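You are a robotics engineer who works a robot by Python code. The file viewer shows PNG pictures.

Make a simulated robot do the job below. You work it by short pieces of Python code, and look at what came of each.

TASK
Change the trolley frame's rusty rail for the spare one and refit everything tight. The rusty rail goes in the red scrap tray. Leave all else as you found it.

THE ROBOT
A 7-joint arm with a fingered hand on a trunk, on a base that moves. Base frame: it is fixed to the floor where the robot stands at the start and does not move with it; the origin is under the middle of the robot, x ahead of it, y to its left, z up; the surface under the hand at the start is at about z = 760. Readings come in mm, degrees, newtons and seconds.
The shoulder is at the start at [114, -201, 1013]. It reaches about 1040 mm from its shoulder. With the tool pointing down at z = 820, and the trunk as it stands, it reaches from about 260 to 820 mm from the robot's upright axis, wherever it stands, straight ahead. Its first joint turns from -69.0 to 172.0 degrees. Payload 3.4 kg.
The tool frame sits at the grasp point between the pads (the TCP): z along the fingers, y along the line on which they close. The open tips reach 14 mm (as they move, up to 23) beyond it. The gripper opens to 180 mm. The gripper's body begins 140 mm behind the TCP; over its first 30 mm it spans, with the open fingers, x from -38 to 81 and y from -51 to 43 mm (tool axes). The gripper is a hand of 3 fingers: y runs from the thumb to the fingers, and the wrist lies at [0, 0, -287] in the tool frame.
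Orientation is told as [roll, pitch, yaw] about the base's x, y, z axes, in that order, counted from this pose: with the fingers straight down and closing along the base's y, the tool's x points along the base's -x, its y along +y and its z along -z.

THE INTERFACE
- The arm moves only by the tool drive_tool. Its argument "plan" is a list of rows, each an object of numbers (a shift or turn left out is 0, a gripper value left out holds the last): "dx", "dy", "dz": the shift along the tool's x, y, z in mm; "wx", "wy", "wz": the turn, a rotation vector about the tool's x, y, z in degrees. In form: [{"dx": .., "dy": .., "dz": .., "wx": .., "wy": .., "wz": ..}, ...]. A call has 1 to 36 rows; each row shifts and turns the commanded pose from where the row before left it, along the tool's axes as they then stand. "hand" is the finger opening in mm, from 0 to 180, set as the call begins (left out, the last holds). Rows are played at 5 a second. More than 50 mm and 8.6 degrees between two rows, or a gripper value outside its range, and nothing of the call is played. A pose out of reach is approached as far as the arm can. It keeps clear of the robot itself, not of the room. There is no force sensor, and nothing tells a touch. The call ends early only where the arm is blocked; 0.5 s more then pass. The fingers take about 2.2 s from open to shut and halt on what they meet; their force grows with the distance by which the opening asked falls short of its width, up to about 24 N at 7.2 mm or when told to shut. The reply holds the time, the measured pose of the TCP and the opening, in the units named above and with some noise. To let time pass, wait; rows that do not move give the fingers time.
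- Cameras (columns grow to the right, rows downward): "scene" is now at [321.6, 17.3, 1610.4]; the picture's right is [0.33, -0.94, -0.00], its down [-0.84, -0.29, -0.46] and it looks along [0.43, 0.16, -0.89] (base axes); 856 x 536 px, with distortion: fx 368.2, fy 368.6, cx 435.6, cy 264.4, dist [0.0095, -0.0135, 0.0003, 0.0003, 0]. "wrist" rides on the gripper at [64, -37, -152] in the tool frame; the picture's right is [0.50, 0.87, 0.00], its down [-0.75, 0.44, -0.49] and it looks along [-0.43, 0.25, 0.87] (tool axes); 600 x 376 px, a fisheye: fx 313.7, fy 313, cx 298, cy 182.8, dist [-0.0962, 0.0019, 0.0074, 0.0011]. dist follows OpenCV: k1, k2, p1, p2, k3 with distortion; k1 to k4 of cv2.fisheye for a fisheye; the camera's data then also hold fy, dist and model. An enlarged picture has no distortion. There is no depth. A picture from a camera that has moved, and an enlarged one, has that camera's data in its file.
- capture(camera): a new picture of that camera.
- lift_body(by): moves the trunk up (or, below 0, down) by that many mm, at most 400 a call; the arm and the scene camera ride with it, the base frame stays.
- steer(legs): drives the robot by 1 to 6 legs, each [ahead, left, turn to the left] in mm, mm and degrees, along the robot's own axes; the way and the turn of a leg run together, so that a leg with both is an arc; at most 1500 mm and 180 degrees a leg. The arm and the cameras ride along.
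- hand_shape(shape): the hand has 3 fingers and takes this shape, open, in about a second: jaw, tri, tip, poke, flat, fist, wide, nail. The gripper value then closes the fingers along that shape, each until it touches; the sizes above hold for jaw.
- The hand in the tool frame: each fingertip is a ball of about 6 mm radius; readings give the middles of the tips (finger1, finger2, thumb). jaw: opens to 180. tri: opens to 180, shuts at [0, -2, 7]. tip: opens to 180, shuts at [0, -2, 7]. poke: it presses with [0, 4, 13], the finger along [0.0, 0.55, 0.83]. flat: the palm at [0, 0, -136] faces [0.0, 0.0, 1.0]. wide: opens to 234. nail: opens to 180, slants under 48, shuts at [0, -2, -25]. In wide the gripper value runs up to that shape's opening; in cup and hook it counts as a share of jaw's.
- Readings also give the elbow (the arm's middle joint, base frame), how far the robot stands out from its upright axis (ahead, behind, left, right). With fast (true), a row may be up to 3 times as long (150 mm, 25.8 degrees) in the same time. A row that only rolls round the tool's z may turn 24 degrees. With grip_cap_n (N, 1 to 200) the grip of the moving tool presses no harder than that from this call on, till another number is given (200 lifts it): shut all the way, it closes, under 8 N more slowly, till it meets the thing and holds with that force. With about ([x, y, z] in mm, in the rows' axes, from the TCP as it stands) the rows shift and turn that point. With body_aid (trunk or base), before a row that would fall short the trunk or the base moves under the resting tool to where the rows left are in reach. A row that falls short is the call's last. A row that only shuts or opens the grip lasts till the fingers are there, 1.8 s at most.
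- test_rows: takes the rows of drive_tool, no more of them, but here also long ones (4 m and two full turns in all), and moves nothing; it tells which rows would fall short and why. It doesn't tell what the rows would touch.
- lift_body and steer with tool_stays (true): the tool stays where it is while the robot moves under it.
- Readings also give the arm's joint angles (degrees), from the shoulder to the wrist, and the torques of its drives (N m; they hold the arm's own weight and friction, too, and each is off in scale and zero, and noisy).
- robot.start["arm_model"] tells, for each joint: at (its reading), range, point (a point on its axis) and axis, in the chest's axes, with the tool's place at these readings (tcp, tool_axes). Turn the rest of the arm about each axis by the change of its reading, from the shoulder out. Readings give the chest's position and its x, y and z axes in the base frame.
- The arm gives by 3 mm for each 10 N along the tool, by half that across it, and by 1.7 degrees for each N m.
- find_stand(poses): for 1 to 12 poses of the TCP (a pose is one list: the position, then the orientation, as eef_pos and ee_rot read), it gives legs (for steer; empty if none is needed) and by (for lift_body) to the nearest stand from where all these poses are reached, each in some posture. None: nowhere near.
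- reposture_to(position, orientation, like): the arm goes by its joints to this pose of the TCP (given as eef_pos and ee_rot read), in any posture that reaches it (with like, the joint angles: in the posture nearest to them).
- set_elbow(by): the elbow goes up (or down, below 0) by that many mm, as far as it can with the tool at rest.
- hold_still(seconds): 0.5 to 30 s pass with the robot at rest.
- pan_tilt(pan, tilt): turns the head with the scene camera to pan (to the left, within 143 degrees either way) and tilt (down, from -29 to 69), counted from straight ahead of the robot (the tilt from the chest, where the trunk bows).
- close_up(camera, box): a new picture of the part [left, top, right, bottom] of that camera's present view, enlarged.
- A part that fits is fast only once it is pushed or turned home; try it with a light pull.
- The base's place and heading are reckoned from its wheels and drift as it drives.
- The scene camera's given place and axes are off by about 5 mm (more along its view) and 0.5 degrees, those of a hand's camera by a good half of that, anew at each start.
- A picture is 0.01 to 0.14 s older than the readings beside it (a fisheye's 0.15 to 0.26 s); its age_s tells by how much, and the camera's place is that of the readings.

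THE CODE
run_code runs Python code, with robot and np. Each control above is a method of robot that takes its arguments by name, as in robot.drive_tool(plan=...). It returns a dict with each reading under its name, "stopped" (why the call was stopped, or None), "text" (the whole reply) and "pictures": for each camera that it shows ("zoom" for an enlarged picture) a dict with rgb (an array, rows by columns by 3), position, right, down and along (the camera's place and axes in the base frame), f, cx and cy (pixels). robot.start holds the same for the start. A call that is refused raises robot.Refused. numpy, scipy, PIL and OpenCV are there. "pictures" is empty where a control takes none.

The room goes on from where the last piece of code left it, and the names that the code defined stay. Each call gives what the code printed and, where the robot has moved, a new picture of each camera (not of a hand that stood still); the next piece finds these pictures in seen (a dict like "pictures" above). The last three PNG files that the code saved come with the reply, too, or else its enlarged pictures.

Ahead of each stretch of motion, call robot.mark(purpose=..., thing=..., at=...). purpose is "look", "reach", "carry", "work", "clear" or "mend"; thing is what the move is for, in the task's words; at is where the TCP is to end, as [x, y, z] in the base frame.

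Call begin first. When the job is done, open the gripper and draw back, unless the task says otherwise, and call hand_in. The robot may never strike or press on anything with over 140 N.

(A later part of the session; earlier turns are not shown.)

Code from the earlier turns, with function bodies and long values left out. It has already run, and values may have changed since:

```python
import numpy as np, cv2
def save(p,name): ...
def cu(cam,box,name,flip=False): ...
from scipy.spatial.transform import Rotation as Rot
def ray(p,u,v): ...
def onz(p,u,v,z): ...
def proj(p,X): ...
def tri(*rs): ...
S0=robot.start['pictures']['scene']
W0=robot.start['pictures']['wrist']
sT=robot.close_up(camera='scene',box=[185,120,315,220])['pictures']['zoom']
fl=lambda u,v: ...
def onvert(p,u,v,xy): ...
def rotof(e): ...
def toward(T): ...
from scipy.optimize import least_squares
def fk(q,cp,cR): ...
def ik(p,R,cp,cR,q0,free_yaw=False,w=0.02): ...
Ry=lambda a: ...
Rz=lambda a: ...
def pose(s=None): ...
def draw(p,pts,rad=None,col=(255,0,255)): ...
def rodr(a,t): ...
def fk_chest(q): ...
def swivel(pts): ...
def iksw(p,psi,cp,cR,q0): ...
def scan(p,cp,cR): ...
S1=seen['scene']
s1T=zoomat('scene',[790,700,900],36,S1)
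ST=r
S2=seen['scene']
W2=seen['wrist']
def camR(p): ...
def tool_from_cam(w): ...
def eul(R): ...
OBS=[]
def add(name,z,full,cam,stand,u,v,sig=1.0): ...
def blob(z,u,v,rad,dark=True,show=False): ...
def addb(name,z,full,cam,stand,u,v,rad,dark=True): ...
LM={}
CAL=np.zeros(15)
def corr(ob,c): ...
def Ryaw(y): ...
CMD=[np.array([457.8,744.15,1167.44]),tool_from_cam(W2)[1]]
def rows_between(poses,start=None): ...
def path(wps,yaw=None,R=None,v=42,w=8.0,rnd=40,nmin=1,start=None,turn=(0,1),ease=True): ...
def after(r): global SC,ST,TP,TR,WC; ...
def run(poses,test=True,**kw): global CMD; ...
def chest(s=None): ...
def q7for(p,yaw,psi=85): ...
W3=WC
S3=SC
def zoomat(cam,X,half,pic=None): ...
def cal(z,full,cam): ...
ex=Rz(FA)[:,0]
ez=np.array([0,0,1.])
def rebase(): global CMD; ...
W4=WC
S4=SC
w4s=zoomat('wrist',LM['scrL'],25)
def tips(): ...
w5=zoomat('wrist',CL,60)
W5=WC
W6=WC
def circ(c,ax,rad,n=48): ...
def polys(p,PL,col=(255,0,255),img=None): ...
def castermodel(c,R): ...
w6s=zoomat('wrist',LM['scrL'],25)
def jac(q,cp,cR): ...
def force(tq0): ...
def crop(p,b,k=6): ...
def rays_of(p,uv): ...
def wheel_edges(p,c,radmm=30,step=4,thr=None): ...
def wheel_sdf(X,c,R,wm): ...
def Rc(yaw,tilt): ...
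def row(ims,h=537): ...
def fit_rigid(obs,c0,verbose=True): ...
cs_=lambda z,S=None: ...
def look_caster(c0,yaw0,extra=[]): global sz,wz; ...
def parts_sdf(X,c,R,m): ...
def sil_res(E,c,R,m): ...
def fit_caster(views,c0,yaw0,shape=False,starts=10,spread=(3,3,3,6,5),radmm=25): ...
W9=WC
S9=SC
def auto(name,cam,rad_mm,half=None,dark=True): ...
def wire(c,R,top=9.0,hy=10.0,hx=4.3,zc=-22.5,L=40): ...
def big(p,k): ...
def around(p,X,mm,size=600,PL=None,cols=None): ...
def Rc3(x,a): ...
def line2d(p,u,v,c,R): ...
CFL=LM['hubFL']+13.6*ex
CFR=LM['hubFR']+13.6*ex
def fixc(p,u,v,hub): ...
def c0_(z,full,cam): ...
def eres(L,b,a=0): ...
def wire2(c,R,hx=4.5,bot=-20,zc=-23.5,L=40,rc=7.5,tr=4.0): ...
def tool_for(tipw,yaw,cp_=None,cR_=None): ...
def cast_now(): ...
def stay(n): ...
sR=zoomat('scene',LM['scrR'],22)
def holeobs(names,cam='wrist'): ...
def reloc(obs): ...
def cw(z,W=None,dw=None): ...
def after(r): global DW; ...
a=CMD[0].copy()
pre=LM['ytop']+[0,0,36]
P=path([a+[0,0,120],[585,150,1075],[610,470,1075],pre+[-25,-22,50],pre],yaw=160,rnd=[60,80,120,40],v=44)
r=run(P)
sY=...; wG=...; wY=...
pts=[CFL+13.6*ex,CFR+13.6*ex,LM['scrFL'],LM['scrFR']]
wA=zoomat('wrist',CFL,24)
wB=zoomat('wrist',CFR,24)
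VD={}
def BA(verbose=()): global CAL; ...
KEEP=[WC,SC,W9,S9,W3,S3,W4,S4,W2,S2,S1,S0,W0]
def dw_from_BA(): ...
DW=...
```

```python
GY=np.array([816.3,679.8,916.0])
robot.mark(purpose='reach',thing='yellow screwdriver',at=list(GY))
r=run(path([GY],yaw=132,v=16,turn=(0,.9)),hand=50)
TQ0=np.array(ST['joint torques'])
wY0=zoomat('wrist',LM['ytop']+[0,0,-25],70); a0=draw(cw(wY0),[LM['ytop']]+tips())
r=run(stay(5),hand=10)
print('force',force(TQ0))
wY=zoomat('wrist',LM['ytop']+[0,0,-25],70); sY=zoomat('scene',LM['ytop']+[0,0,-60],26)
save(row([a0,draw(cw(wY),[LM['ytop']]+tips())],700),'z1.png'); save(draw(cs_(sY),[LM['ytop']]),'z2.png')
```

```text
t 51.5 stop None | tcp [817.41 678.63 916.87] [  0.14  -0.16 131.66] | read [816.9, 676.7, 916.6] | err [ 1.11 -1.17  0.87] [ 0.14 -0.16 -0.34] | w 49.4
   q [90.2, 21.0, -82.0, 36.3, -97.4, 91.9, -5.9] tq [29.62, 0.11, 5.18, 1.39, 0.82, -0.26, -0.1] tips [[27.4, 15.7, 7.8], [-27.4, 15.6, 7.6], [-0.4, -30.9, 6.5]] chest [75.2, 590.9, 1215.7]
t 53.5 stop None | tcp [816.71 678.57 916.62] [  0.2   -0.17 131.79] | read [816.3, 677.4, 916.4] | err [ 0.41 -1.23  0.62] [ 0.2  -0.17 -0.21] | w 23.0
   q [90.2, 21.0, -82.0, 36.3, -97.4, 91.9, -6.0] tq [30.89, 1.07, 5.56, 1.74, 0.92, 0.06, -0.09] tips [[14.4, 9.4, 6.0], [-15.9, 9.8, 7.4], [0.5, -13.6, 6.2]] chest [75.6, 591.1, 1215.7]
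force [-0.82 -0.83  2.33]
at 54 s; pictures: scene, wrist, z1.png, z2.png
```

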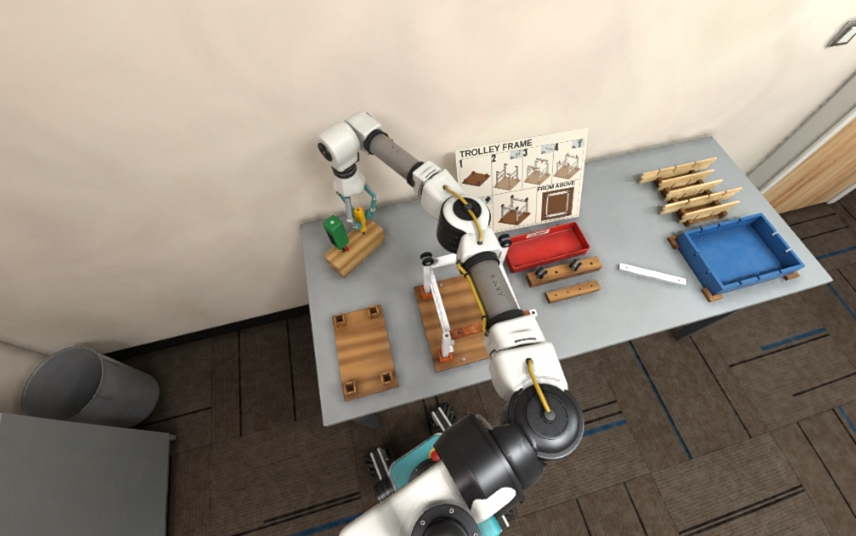

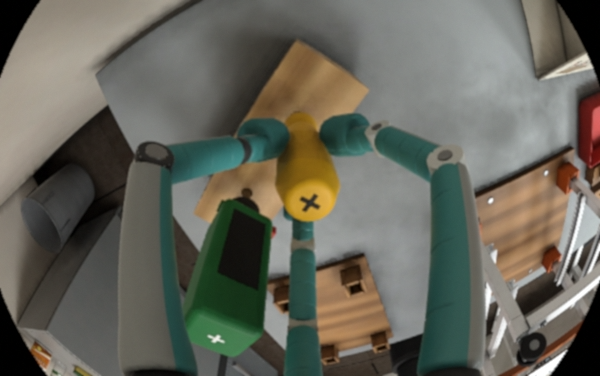

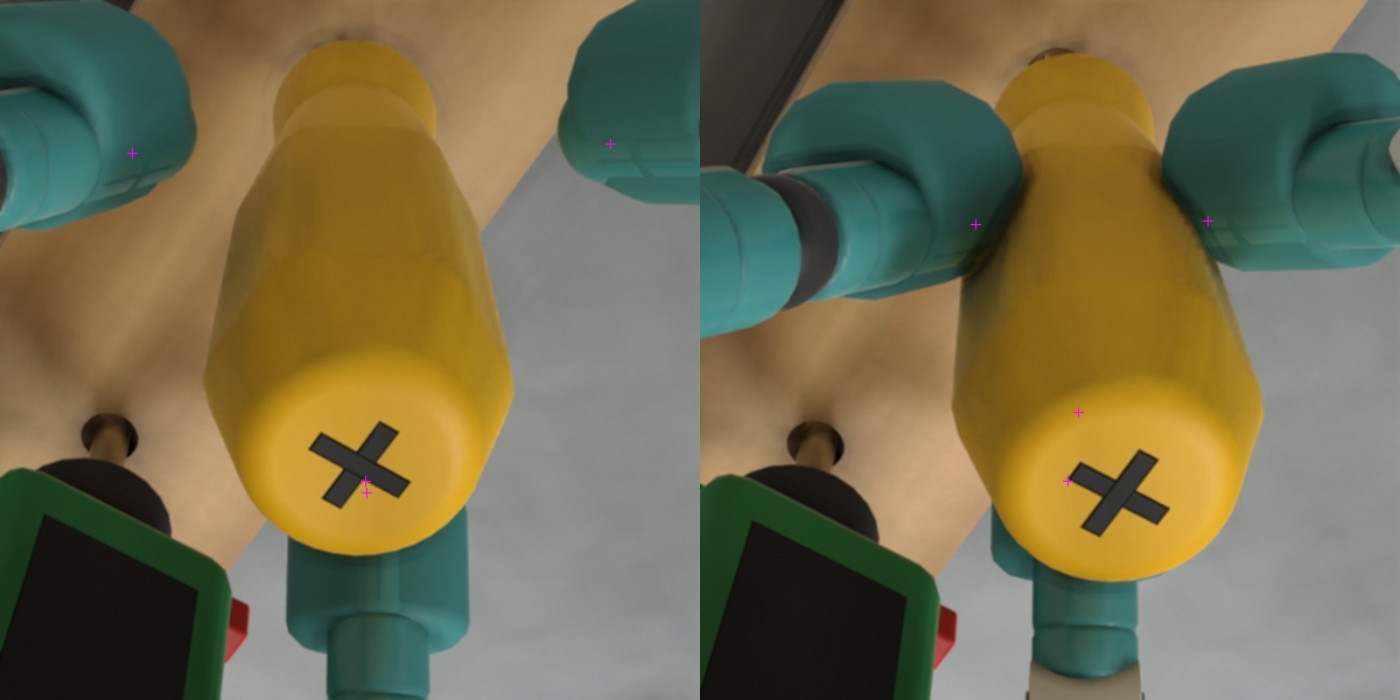

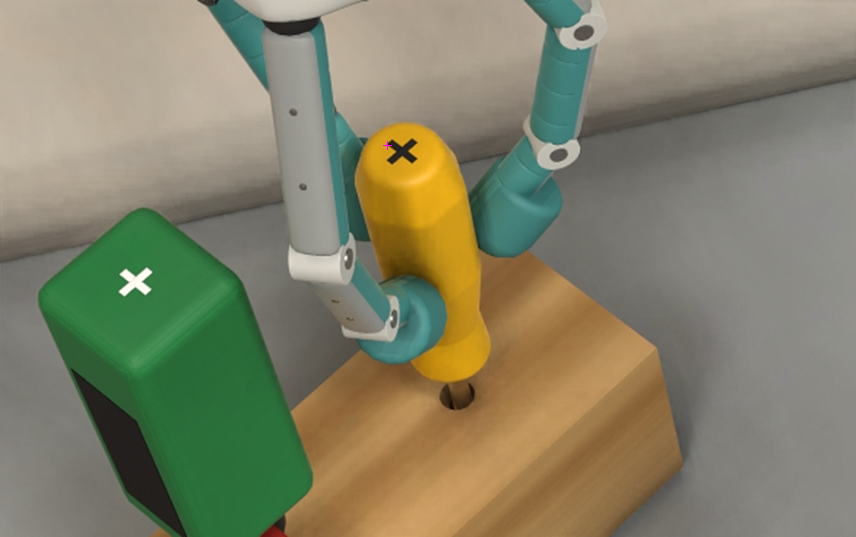

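```python
robot.mark(purpose='carry',thing='yellow screwdriver',at=[816.3,680.5,1001])
r=run(path([[816.3,680.8,925],[816.3,680.8,1001]],v=16,rnd=3))
if r:
    print('force',force(TQ0))
    wY=zoomat('wrist',TP+[0,0,0],80); sY=zoomat('scene',TP+[0,0,-60],36); sY2=zoomat('scene',TP+[0,0,-130],14)
    save(row([wY['rgb'],sY['rgb']],600),'z1.png'); save(big(sY2,2),'z2.png')
```

```text
t 55.7 stop None | tcp [ 818.44  680.84 1003.28] [  0.12  -0.18 131.78] | read [817.0, 678.7, 1003.4] | err [2.14 0.04 2.28] [ 0.12 -0.18 -0.22] | w 23.1
   q [97.0, 19.5, -81.3, 33.4, -96.5, 98.5, -7.2] tq [30.93, -0.17, 5.13, 1.69, 0.88, -0.11, -0.07] tips [[14.4, 9.4, 6.0], [-15.9, 9.8, 7.4], [0.5, -13.6, 6.2]] chest [75.3, 591.0, 1215.7]
force [-0.41 -0.32  1.31]
at 56 s; pictures: scene, wrist, z1.png, z2.png
```

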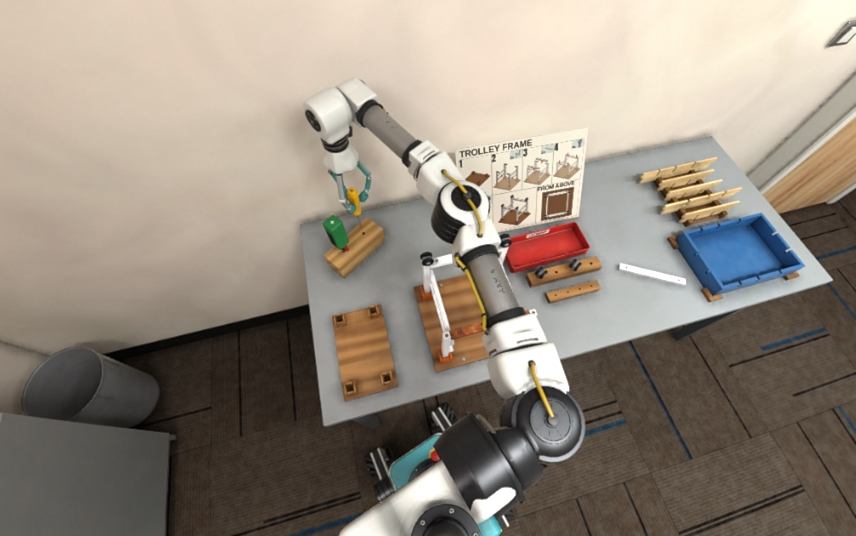

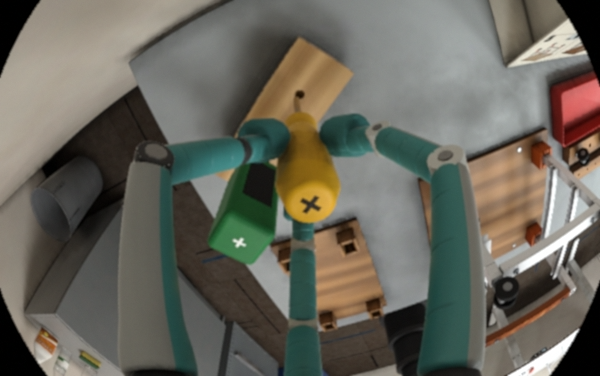

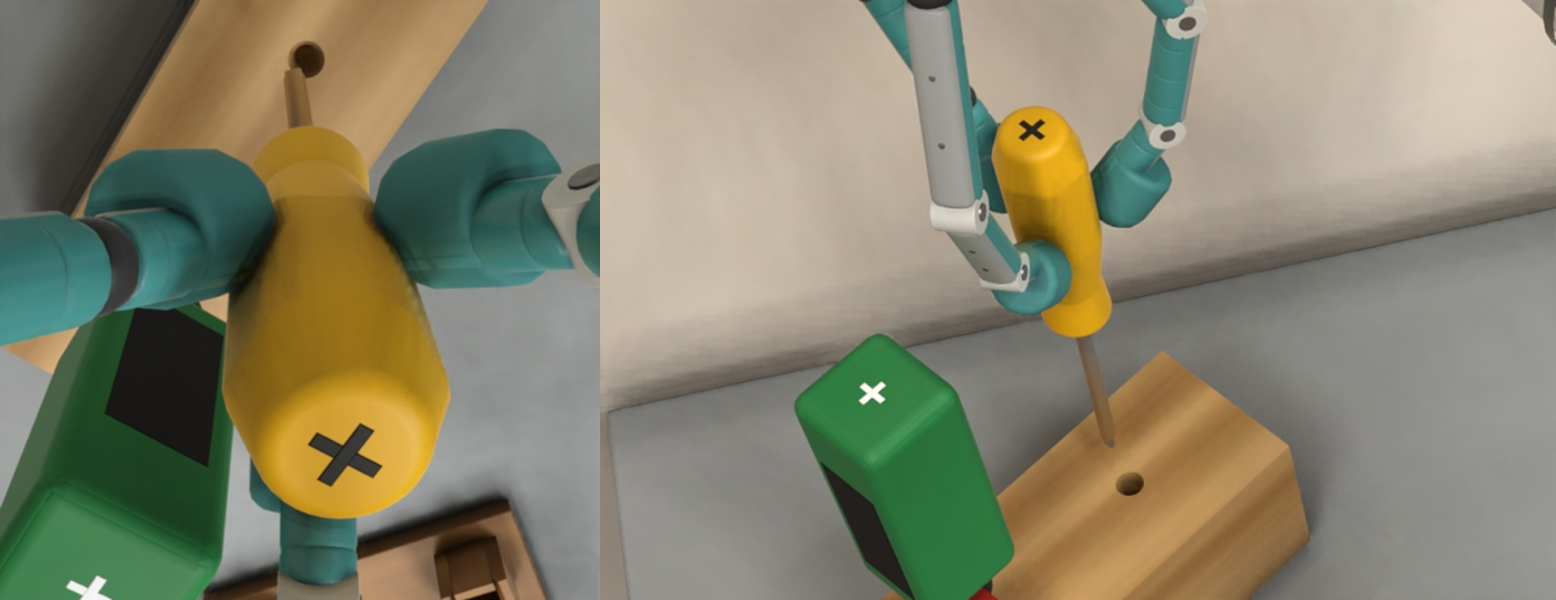

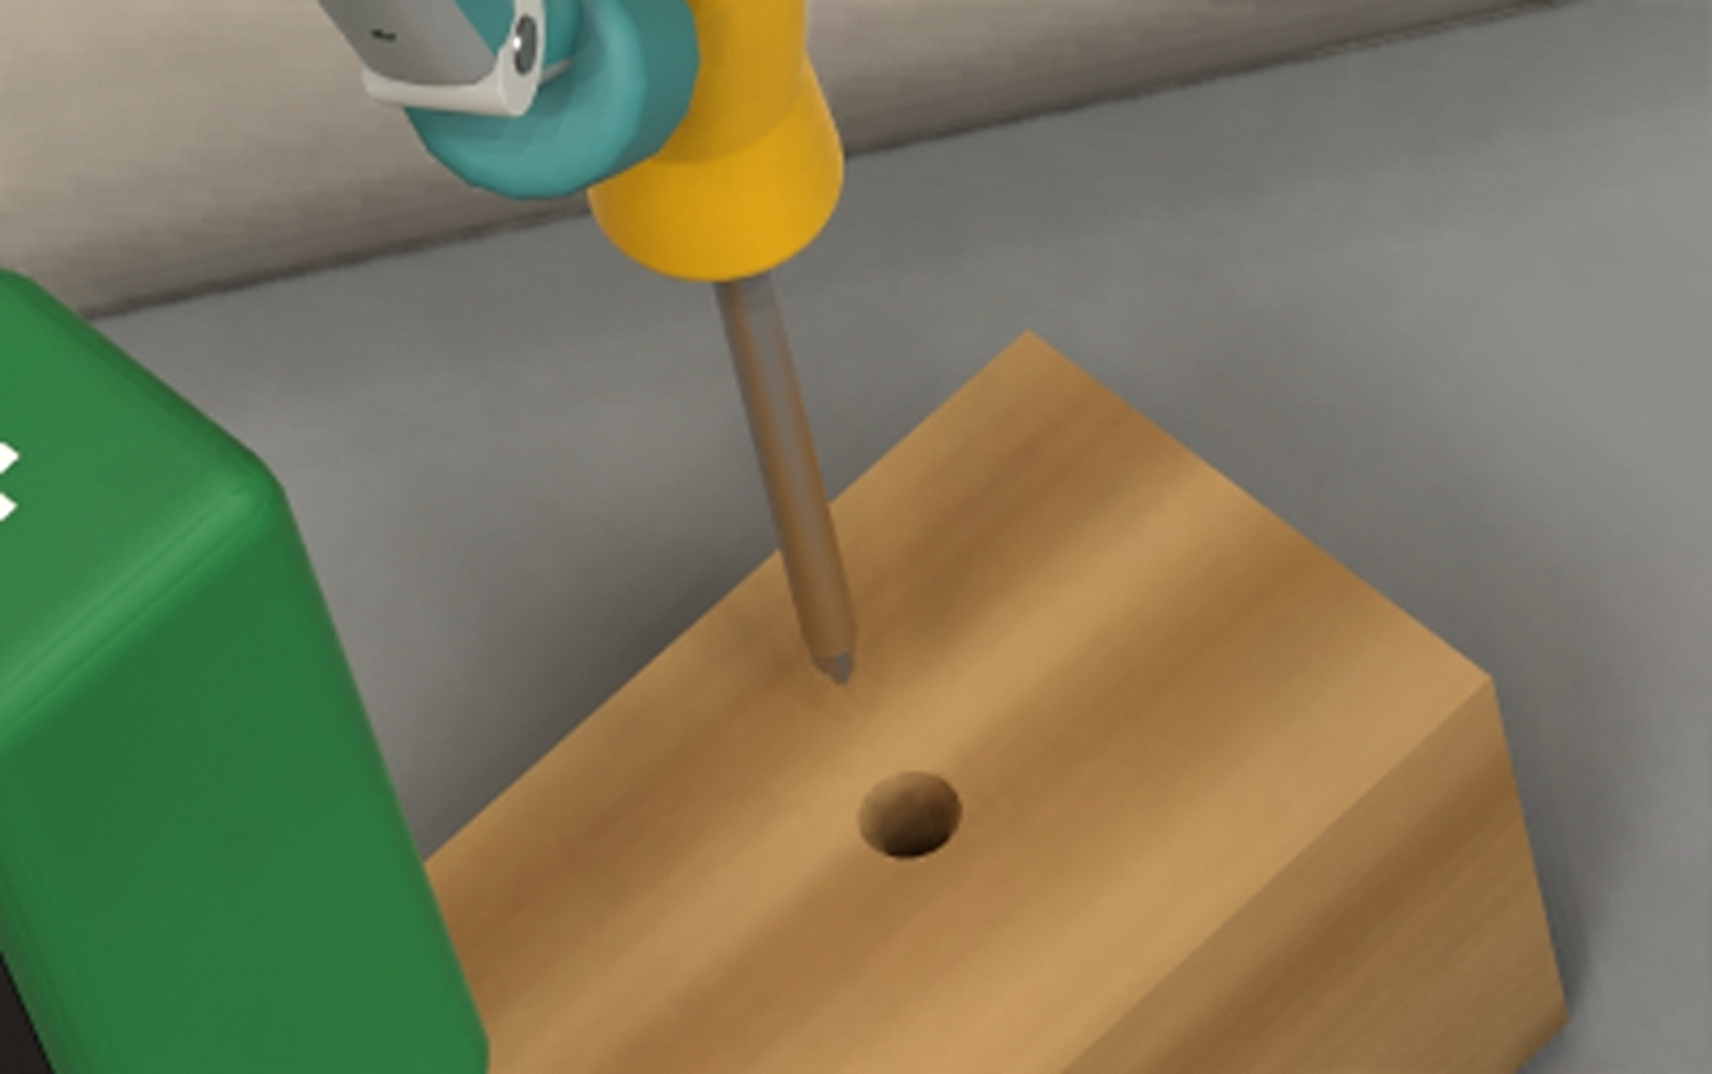

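```python
LM['yhole']=np.array([815.76,681.75,827.34])
wt=zoomat('wrist',LM['yhole']+[0,0,18],14); wg=zoomat('wrist',LM['gtop'],20); wc=zoomat('wrist',TP+[0,-3,37],22); sc=zoomat('scene',TP+[0,-3,37],12)
save(np.hstack([draw(cw(wt),[LM['yhole']]),draw(cw(wg),[LM['gtop']]),wc['rgb']]),'z1.png'); save(sc,'z2.png')
```

```text
at 56 s; pictures: z1.png, z2.png
```

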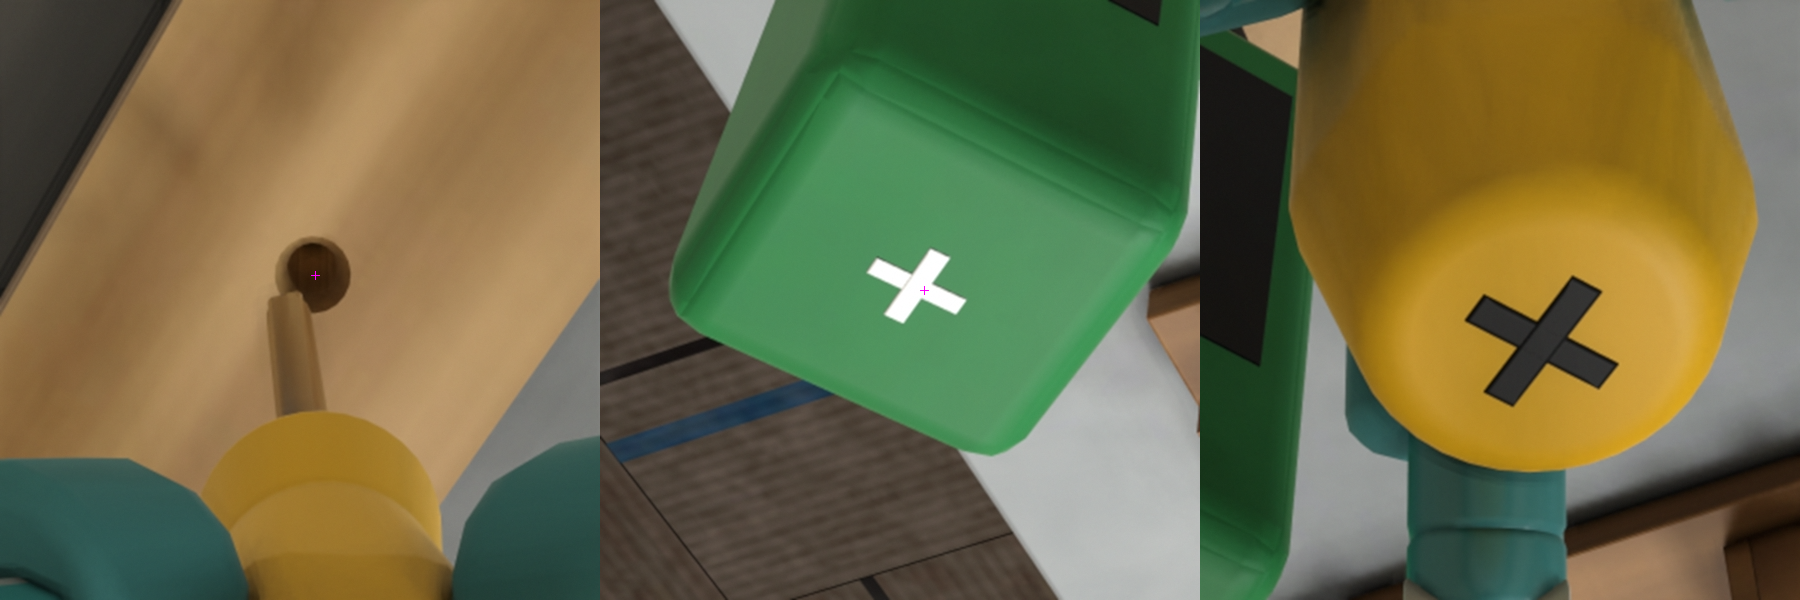

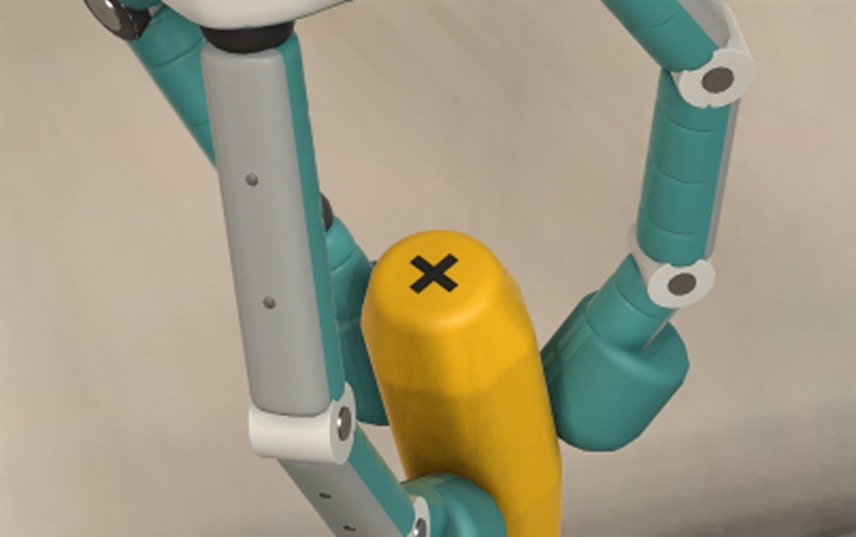

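```python
DW=reloc([('yhole',wt,313,274),('gtop',wg,317,286)])
top,e1=tri(ray(cw(wc),342,341),ray(cs_(sc),434,273)); end,e2=tri(ray(cw(wt),288,312),ray(cs_(sY2),415,317))
ax=(end-top)/np.linalg.norm(end-top); o,d=ray(cs_(sY2),420.5,342.5); tip,e3=tri((top,ax),(o,d))
def true_pose(): return TP+DW[:3],Rot.from_rotvec(np.radians(DW[3:])).as_matrix()@TR
Pt,Rt=true_pose()
print(top,e1,end,e2,tip,e3,'len',np.linalg.norm(tip-top),np.linalg.norm(end-top))
d_top=Rt.T@(top-Pt); d_tip=Rt.T@(tip-Pt); print('in hand',d_top,d_tip,'tilt',np.degrees(np.arccos((d_tip-d_top)[2]/np.linalg.norm(d_tip-d_top))))
a=onz(cw(wc),298,399,top[2]);b=onz(cw(wc),387,284,top[2]); cr=np.degrees(np.arctan2(*(b-a)[1::-1])); print('cross',cr,'rel. yaw',(cr-eul(Rt)[2])%90)
w4sc=cal(w4s,W4,'wrist')
save(np.hstack([around(cal(w5,W5,'wrist'),LM['scrL'],8)['rgb'],around(cal(w6s,W6,'wrist'),LM['scrL']+[3,1.7,0],8)['rgb'],around(cs_(sR,S3),LM['scrR'],8)['rgb']]),'z1.png')
q=around(cal(w6s,W6,'wrist'),LM['scrL']+[3,1.7,0],8)
print('Pt-CMD',Pt-CMD[0])
```

```text
reloc [-0.41 -0.52  0.3   0.04 -0.05  0.07] res [0.05 0.08]
[ 814.19  677.02 1040.3 ] [0.03, 0.03] [818.88 684.25 858.02] [0.04, 0.04] [819.12 684.75 848.27] [0.11, 0.11] len 192.2467910417624 182.48096004432165
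in hand [ -0.22   5.1  -36.72] [ -2.09  -3.92 155.31] tilt 2.745290143065249
cross -50.07646557698401 rel. yaw 88.07125228742115
Pt-CMD [ 1.73 -0.48  2.58]
at 56 s; pictures: z1.png
```

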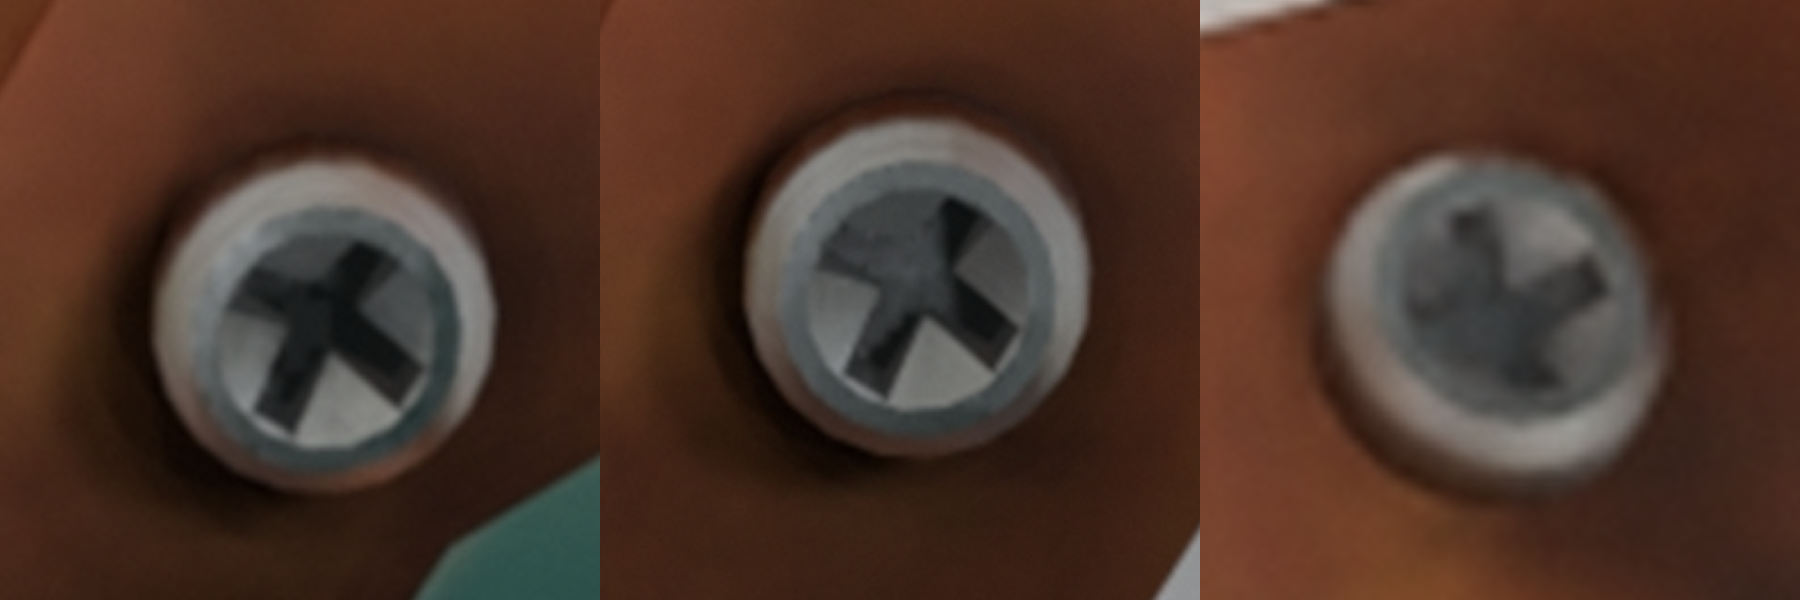

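```python
CMD[0]=CMD[0]+[0.8,-0.3,1.0]
def tcp_for_tip(tipw,yaw): return np.array(tipw)-Ryaw(yaw)@d_tip
pre=tcp_for_tip(LM['scrL']+[0,0,9],6); print(pre)
P=path([[740,660,1060],[500,590,1165],pre+[0,0,25],pre],yaw=6,rnd=[60,90,22],v=42,turn=(.03,.93))
print(len(P),robot.test_rows(plan=rows_between(P))['text'])
```

```text
[ 395.48  474.98 1137.35]
20 every row is in reach
fingertips at the last pose, as now bent (base frame): [[380.0, 483.0, 1131.0], [410.0, 487.0, 1130.0], [396.0, 462.0, 1132.0]]
at 56 s; pictures: scene, wrist
```

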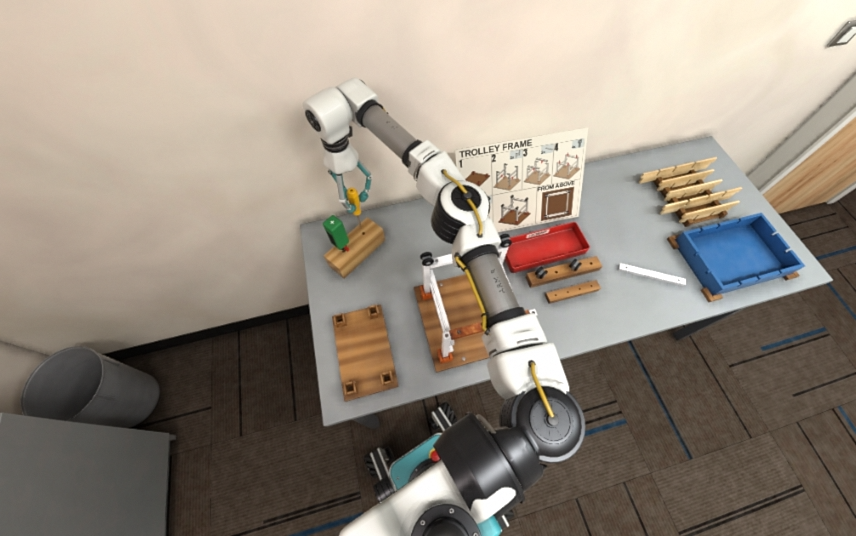

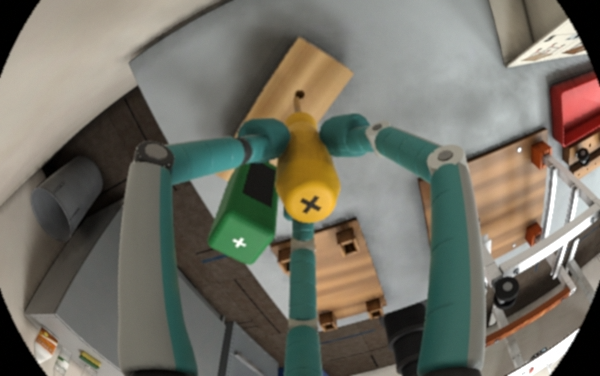

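```python
robot.mark(purpose='carry',thing='yellow screwdriver to the left screw',at=list(pre))
r=run(P)
def drv_look(scr,name='z1.png'):
    global wt,st,wc,sc
    tipw=TP+TR@d_tip; topw=TP+TR@d_top
    wt=zoomat('wrist',scr,13); st=zoomat('scene',scr+[0,0,8],12); wc=zoomat('wrist',topw,22)
    shaft=[circ(tipw+(topw-tipw)*9.8/192,topw-tipw,3),[tipw,tipw+(topw-tipw)*.3]]
    A=polys(cw(wt),shaft+[circ(scr,ez,3.7)]); B=polys(cs_(st),shaft+[circ(scr,ez,3.7)]); C=draw(cw(wc),[topw])
    save(np.hstack([A,C]),name); save(B,'z2.png')
drv_look(LM['scrL'])
```

```text
t 60.8 stop None | tcp [ 396.69  478.47 1138.3 ] [0.17 0.01 5.91] | read [395.0, 475.2, 1138.0] | err [1.2  3.5  0.95] [ 0.17  0.01 -0.09] | w 23.2
   q [138.9, 67.9, -101.8, 130.0, -57.1, 102.5, 168.9] tq [11.63, -8.95, 5.31, -4.51, 0.85, -0.2, -0.14] tips [[14.4, 9.4, 6.0], [-16.3, 9.5, 5.9], [0.5, -13.6, 6.2]] chest [72.5, 588.9, 1214.5]
at 61 s; pictures: scene, wrist, z1.png, z2.png
```

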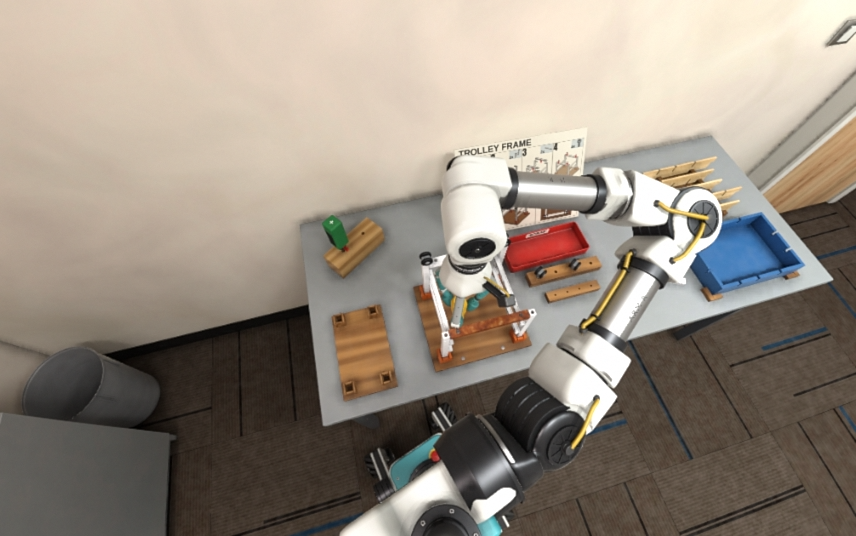

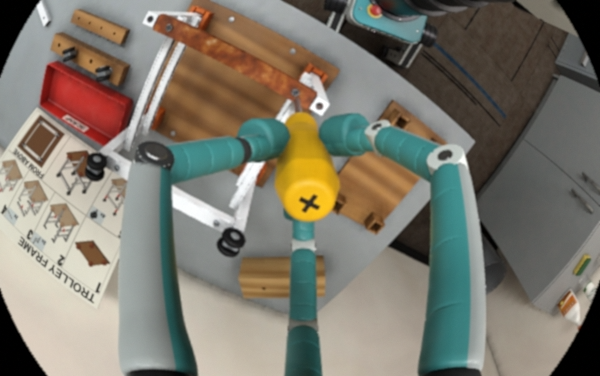

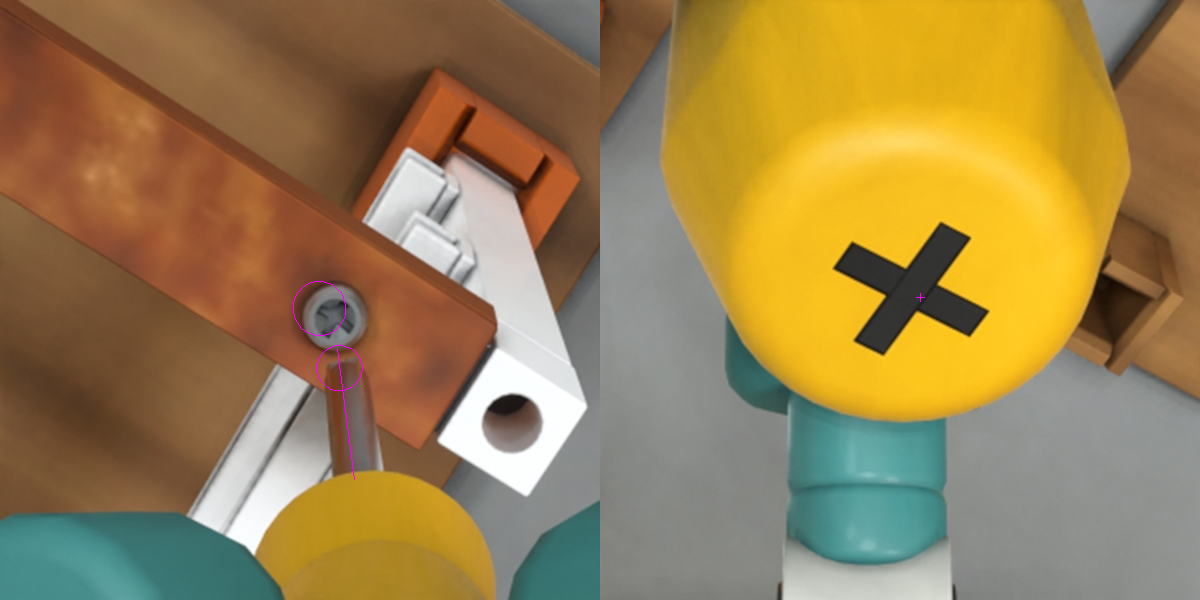

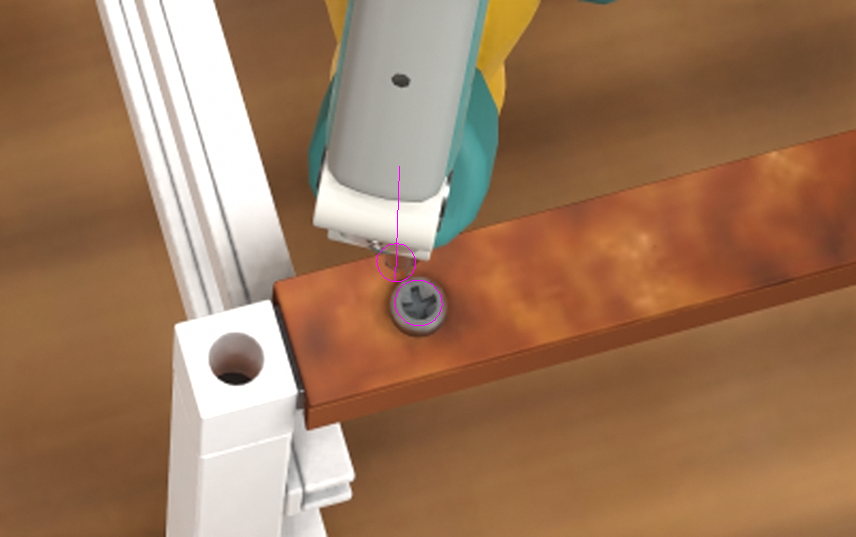

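```python
ob=holeobs([('s1',6),('s2',6),('r1',5.5)])
wr=zoomat('wrist',LM['scrR'],13)
save(np.hstack([around(cw(wt),LM['scrL']+[0,0,8],11,700)['rgb'],around(cs_(st),LM['scrL']+[0,0,8],11,700)['rgb'],draw(cw(wr),[LM['scrR']])[:, :, :][np.clip((np.arange(700)*600/700).astype(int),0,599)][:,:500]]),'z1.png')
qw=around(cw(wt),LM['scrL']+[0,0,8],11,700); qs=around(cs_(st),LM['scrL']+[0,0,8],11,700)
save(draw(cw(wr),[LM['scrR']]),'z2.png')
```

```text
s1 off [2.51 2.51] dia 6.4
s2 off [2.6  2.51] dia 6.4
r1 off [1.97 1.8 ] dia 6.5
at 61 s; pictures: z1.png, z2.png
```

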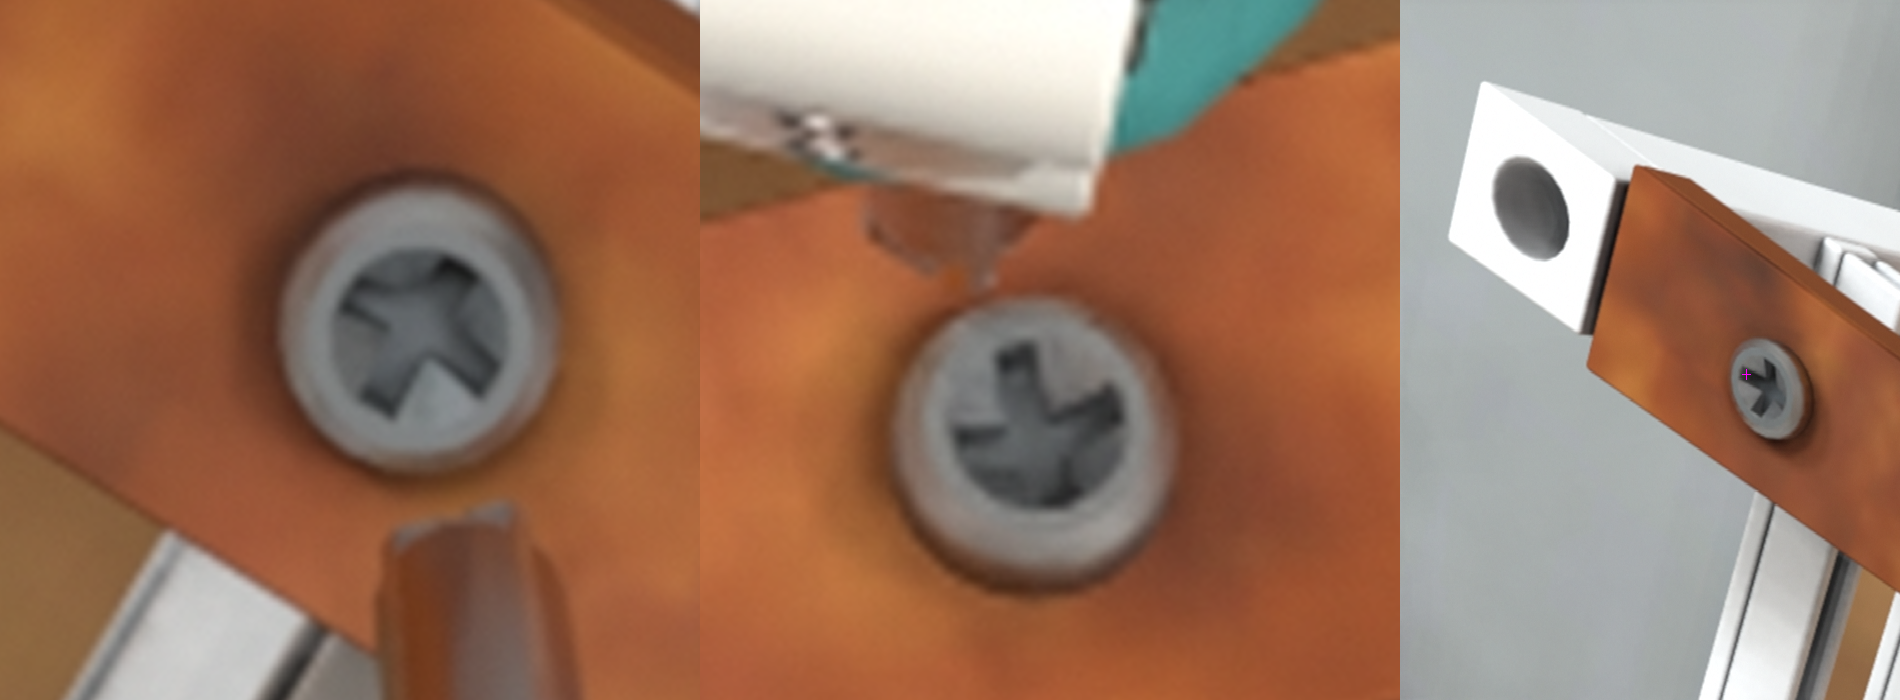

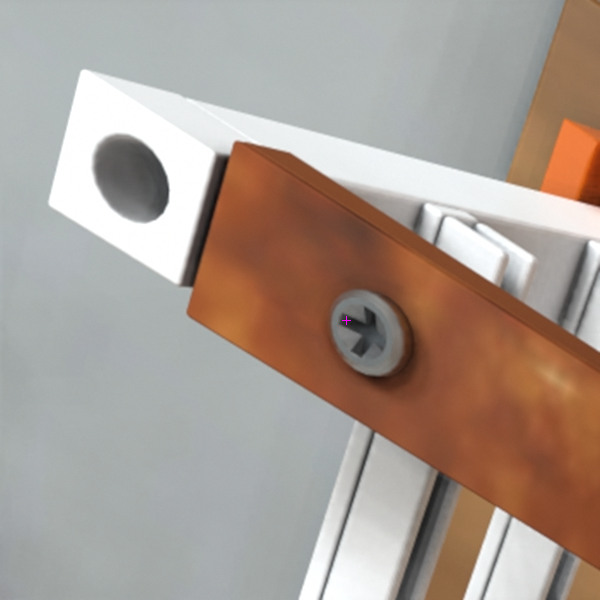

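```python
ob2=ob+[('scrL',wt,335,319),('scrR',wr,361,332)]
for n,z,u,v in ob2: add(n,z,WC,'wrist',1,u,v)
KEEP+=[WC,SC]
# convert picks in the cropped views back to the zoom pictures
def back(q,p,u,v):
    s=q['f']/p['f']; return (u-q['cx'])/s+p['cx'],(v-q['cy'])/s+p['cy']
uw=back(qw,wt,470,545); us=back(qs,st,250,265); add('scrL',st,SC,'scene',1,*back(qs,st,338,420))
BA(['scrL','scrR']); DW=dw_from_BA(); print(DW)
tip,e=tri(ray(cw(wt),*uw),ray(cs_(st),*us)); print('tip-screw',tip-LM['scrL'],e)
Pt,Rt=true_pose(); print('true-CMD',Pt-CMD[0]); 
o,d=ray(cw(wt),*uw); o_,d_=Rt.T@(o-Pt),Rt.T@d; t1=o_+d_*(155.3-o_[2])/d_[2]
o,d=ray(cw(wc),311,288); o_,d_=Rt.T@(o-Pt),Rt.T@d; t0=o_+d_*(-36.7-o_[2])/d_[2]
print('in hand',t0,t1,'tip-screw by wrist',Pt+Rt@t1-LM['scrL'])
o,d=ray(cs_(st),*us); zt=(Pt+Rt@t1)[2]; print('by head',o+d*(zt-o[2])/d[2]-LM['scrL'])
```

```text
scrL [398.02 471.77 973.26] sd [0.52 0.51 2.76] res [0.1  0.09 0.15 0.04 0.04 0.02 0.05 0.07]
scrR [409.79 311.99 973.04] sd [0.53 0.56 2.76] res [0.48 0.2  0.3  0.04]
scene [ 0.67  3.25  8.04  0.28 -0.04 -0.31] wrist [-1.62  0.58 -1.85  0.17 -0.17 -0.13] odo [6.78 8.97 0.54] max res 0.91
 sd [0.9  1.62 2.55 0.06 0.05 0.08 0.62 1.44 2.38 0.11 0.09 0.09 0.63 0.65
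 0.03]
[ 0.22 -1.33 -0.86 -0.08  0.04 -0.07]
tip-screw [ 1.49  3.19 14.06] [0.1, 0.1]
true-CMD [1.42 2.17 0.09]
in hand [ -0.26   3.86 -36.7 ] [ -3.74  -2.02 155.3 ] tip-screw by wrist [2.64 3.96 8.87]
by head [2.99 2.54 8.87]
at 61 s; pictures: none, as the robot has not moved
```

```python
d_top,d_tip=t0,t1
TQ0=np.array(ST['joint torques']); p=CMD[0]+[-2.7,-3.4,0]
robot.mark(purpose='work',thing='left screw',at=list(p+[0,0,-13]))
r=run(path([p+[0,0,-4],p+[0,0,-13]],v=3.5,rnd=2))
print('force',force(TQ0)); drv_look(LM['scrL'])
save(np.hstack([around(cw(wt),LM['scrL'],11,700)['rgb'],around(cs_(st),LM['scrL'],11,700)['rgb']]),'z2.png')
```

```text
t 62.5 stop None | tcp [ 392.76  472.75 1123.  ] [0.2  0.12 5.83] | read [392.1, 472.8, 1125.7] | err [-0.03  1.18 -1.35] [ 0.2   0.12 -0.17] | w 23.9
   q [137.9, 69.2, -102.0, 131.9, -58.3, 101.8, 169.2] tq [11.36, -8.9, 5.4, -3.67, 0.89, -0.21, -0.04] tips [[14.6, 8.4, 5.6], [-16.3, 9.5, 5.9], [0.9, -15.4, 5.4]] chest [72.6, 588.9, 1214.5]
force [-0.57  0.08 -1.46]
at 63 s; pictures: scene, wrist, z1.png, z2.png
```

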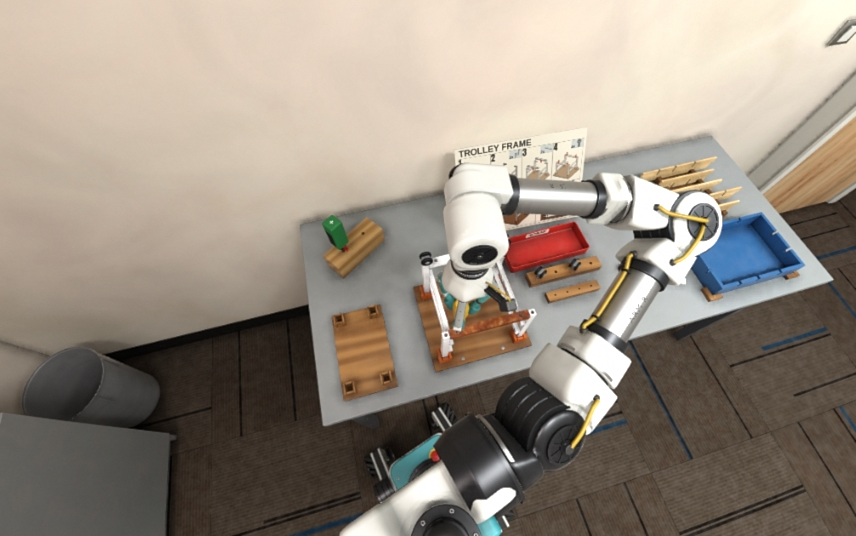

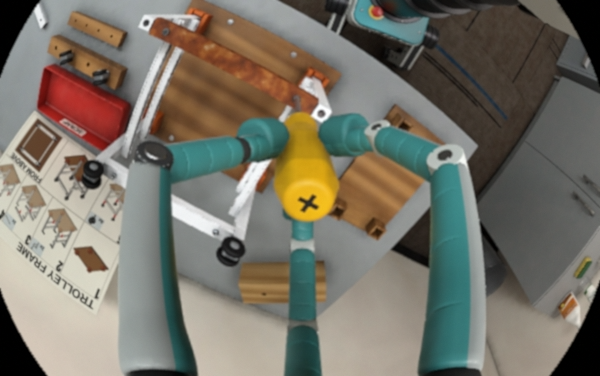

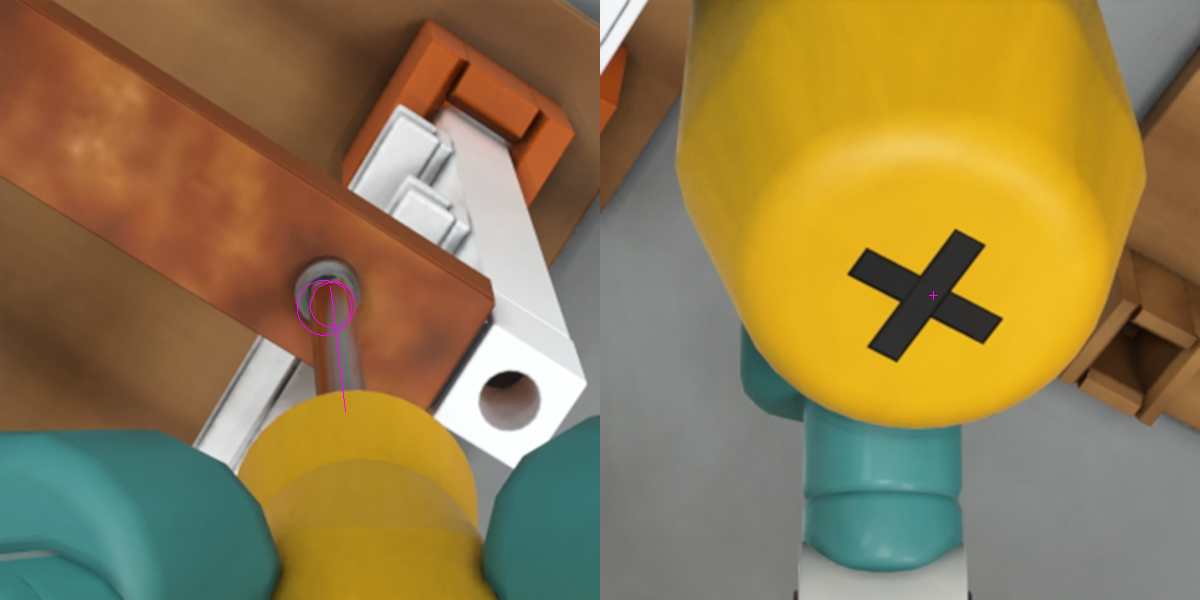

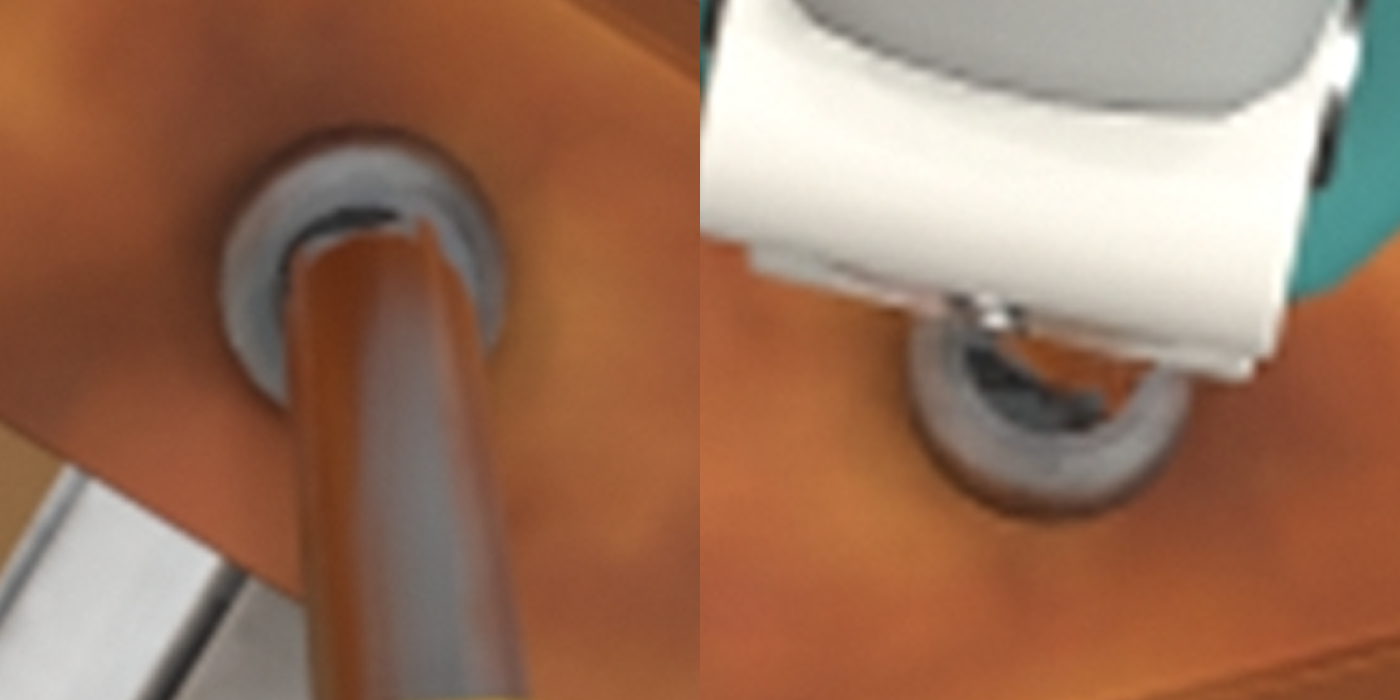

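```python
def do_rows(rows,about=None,**kw):
    """rows in tool axes; keeps CMD up to date"""
    global CMD
    if about is not None: kw['about']=[float(x) for x in about]
    r=robot.drive_tool(plan=rows,**kw); ab=np.zeros(3) if about is None else np.array(about,float); p,R=CMD
    for q in rows:
        c=p+R@ab+R@np.array([q.get(k,0.) for k in('dx','dy','dz')]); R=R@Rot.from_rotvec(np.radians([q.get(k,0.) for k in('wx','wy','wz')])).as_matrix(); p=c-R@ab
    CMD=[p,R]
    if r['stopped'] or 'short' in r['text']: print(r['text'])
    return r
robot.mark(purpose='work',thing='left screw',at=list(CMD[0]+[0,0,-4]))
AB=[-3.7,-2.0,0]
r=do_rows([dict(dz=2.0),dict(dz=2.0),dict(dz=0.0)]+[dict(wz=-w) for w in (4,8,8,10,10)],about=AB); after(r)
print('force',force(TQ0)); drv_look(LM['scrL'])
save(np.hstack([around(cw(wt),LM['scrL'],11,700)['rgb'],around(cs_(st),LM['scrL'],11,700)['rgb']]),'z2.png')
```

```text
t 64.6 stop None | tcp [ 394.85  471.14 1123.03] [ 0.09 -0.15 45.62] | read [392.5, 469.3, 1123.0] | err [2.19 2.44 2.68] [ 0.09 -0.15 -0.38] | w 23.7
   q [135.1, 69.8, -98.7, 131.9, -58.7, 103.0, 129.7] tq [10.52, -7.36, 4.91, -2.9, 0.63, -0.1, -0.08] tips [[14.6, 8.4, 5.6], [-15.7, 8.5, 6.5], [0.9, -15.4, 5.4]] chest [73.2, 588.9, 1213.0]
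force [-0.39 -0.36 -4.62]
at 65 s; pictures: scene, wrist, z1.png, z2.png
```

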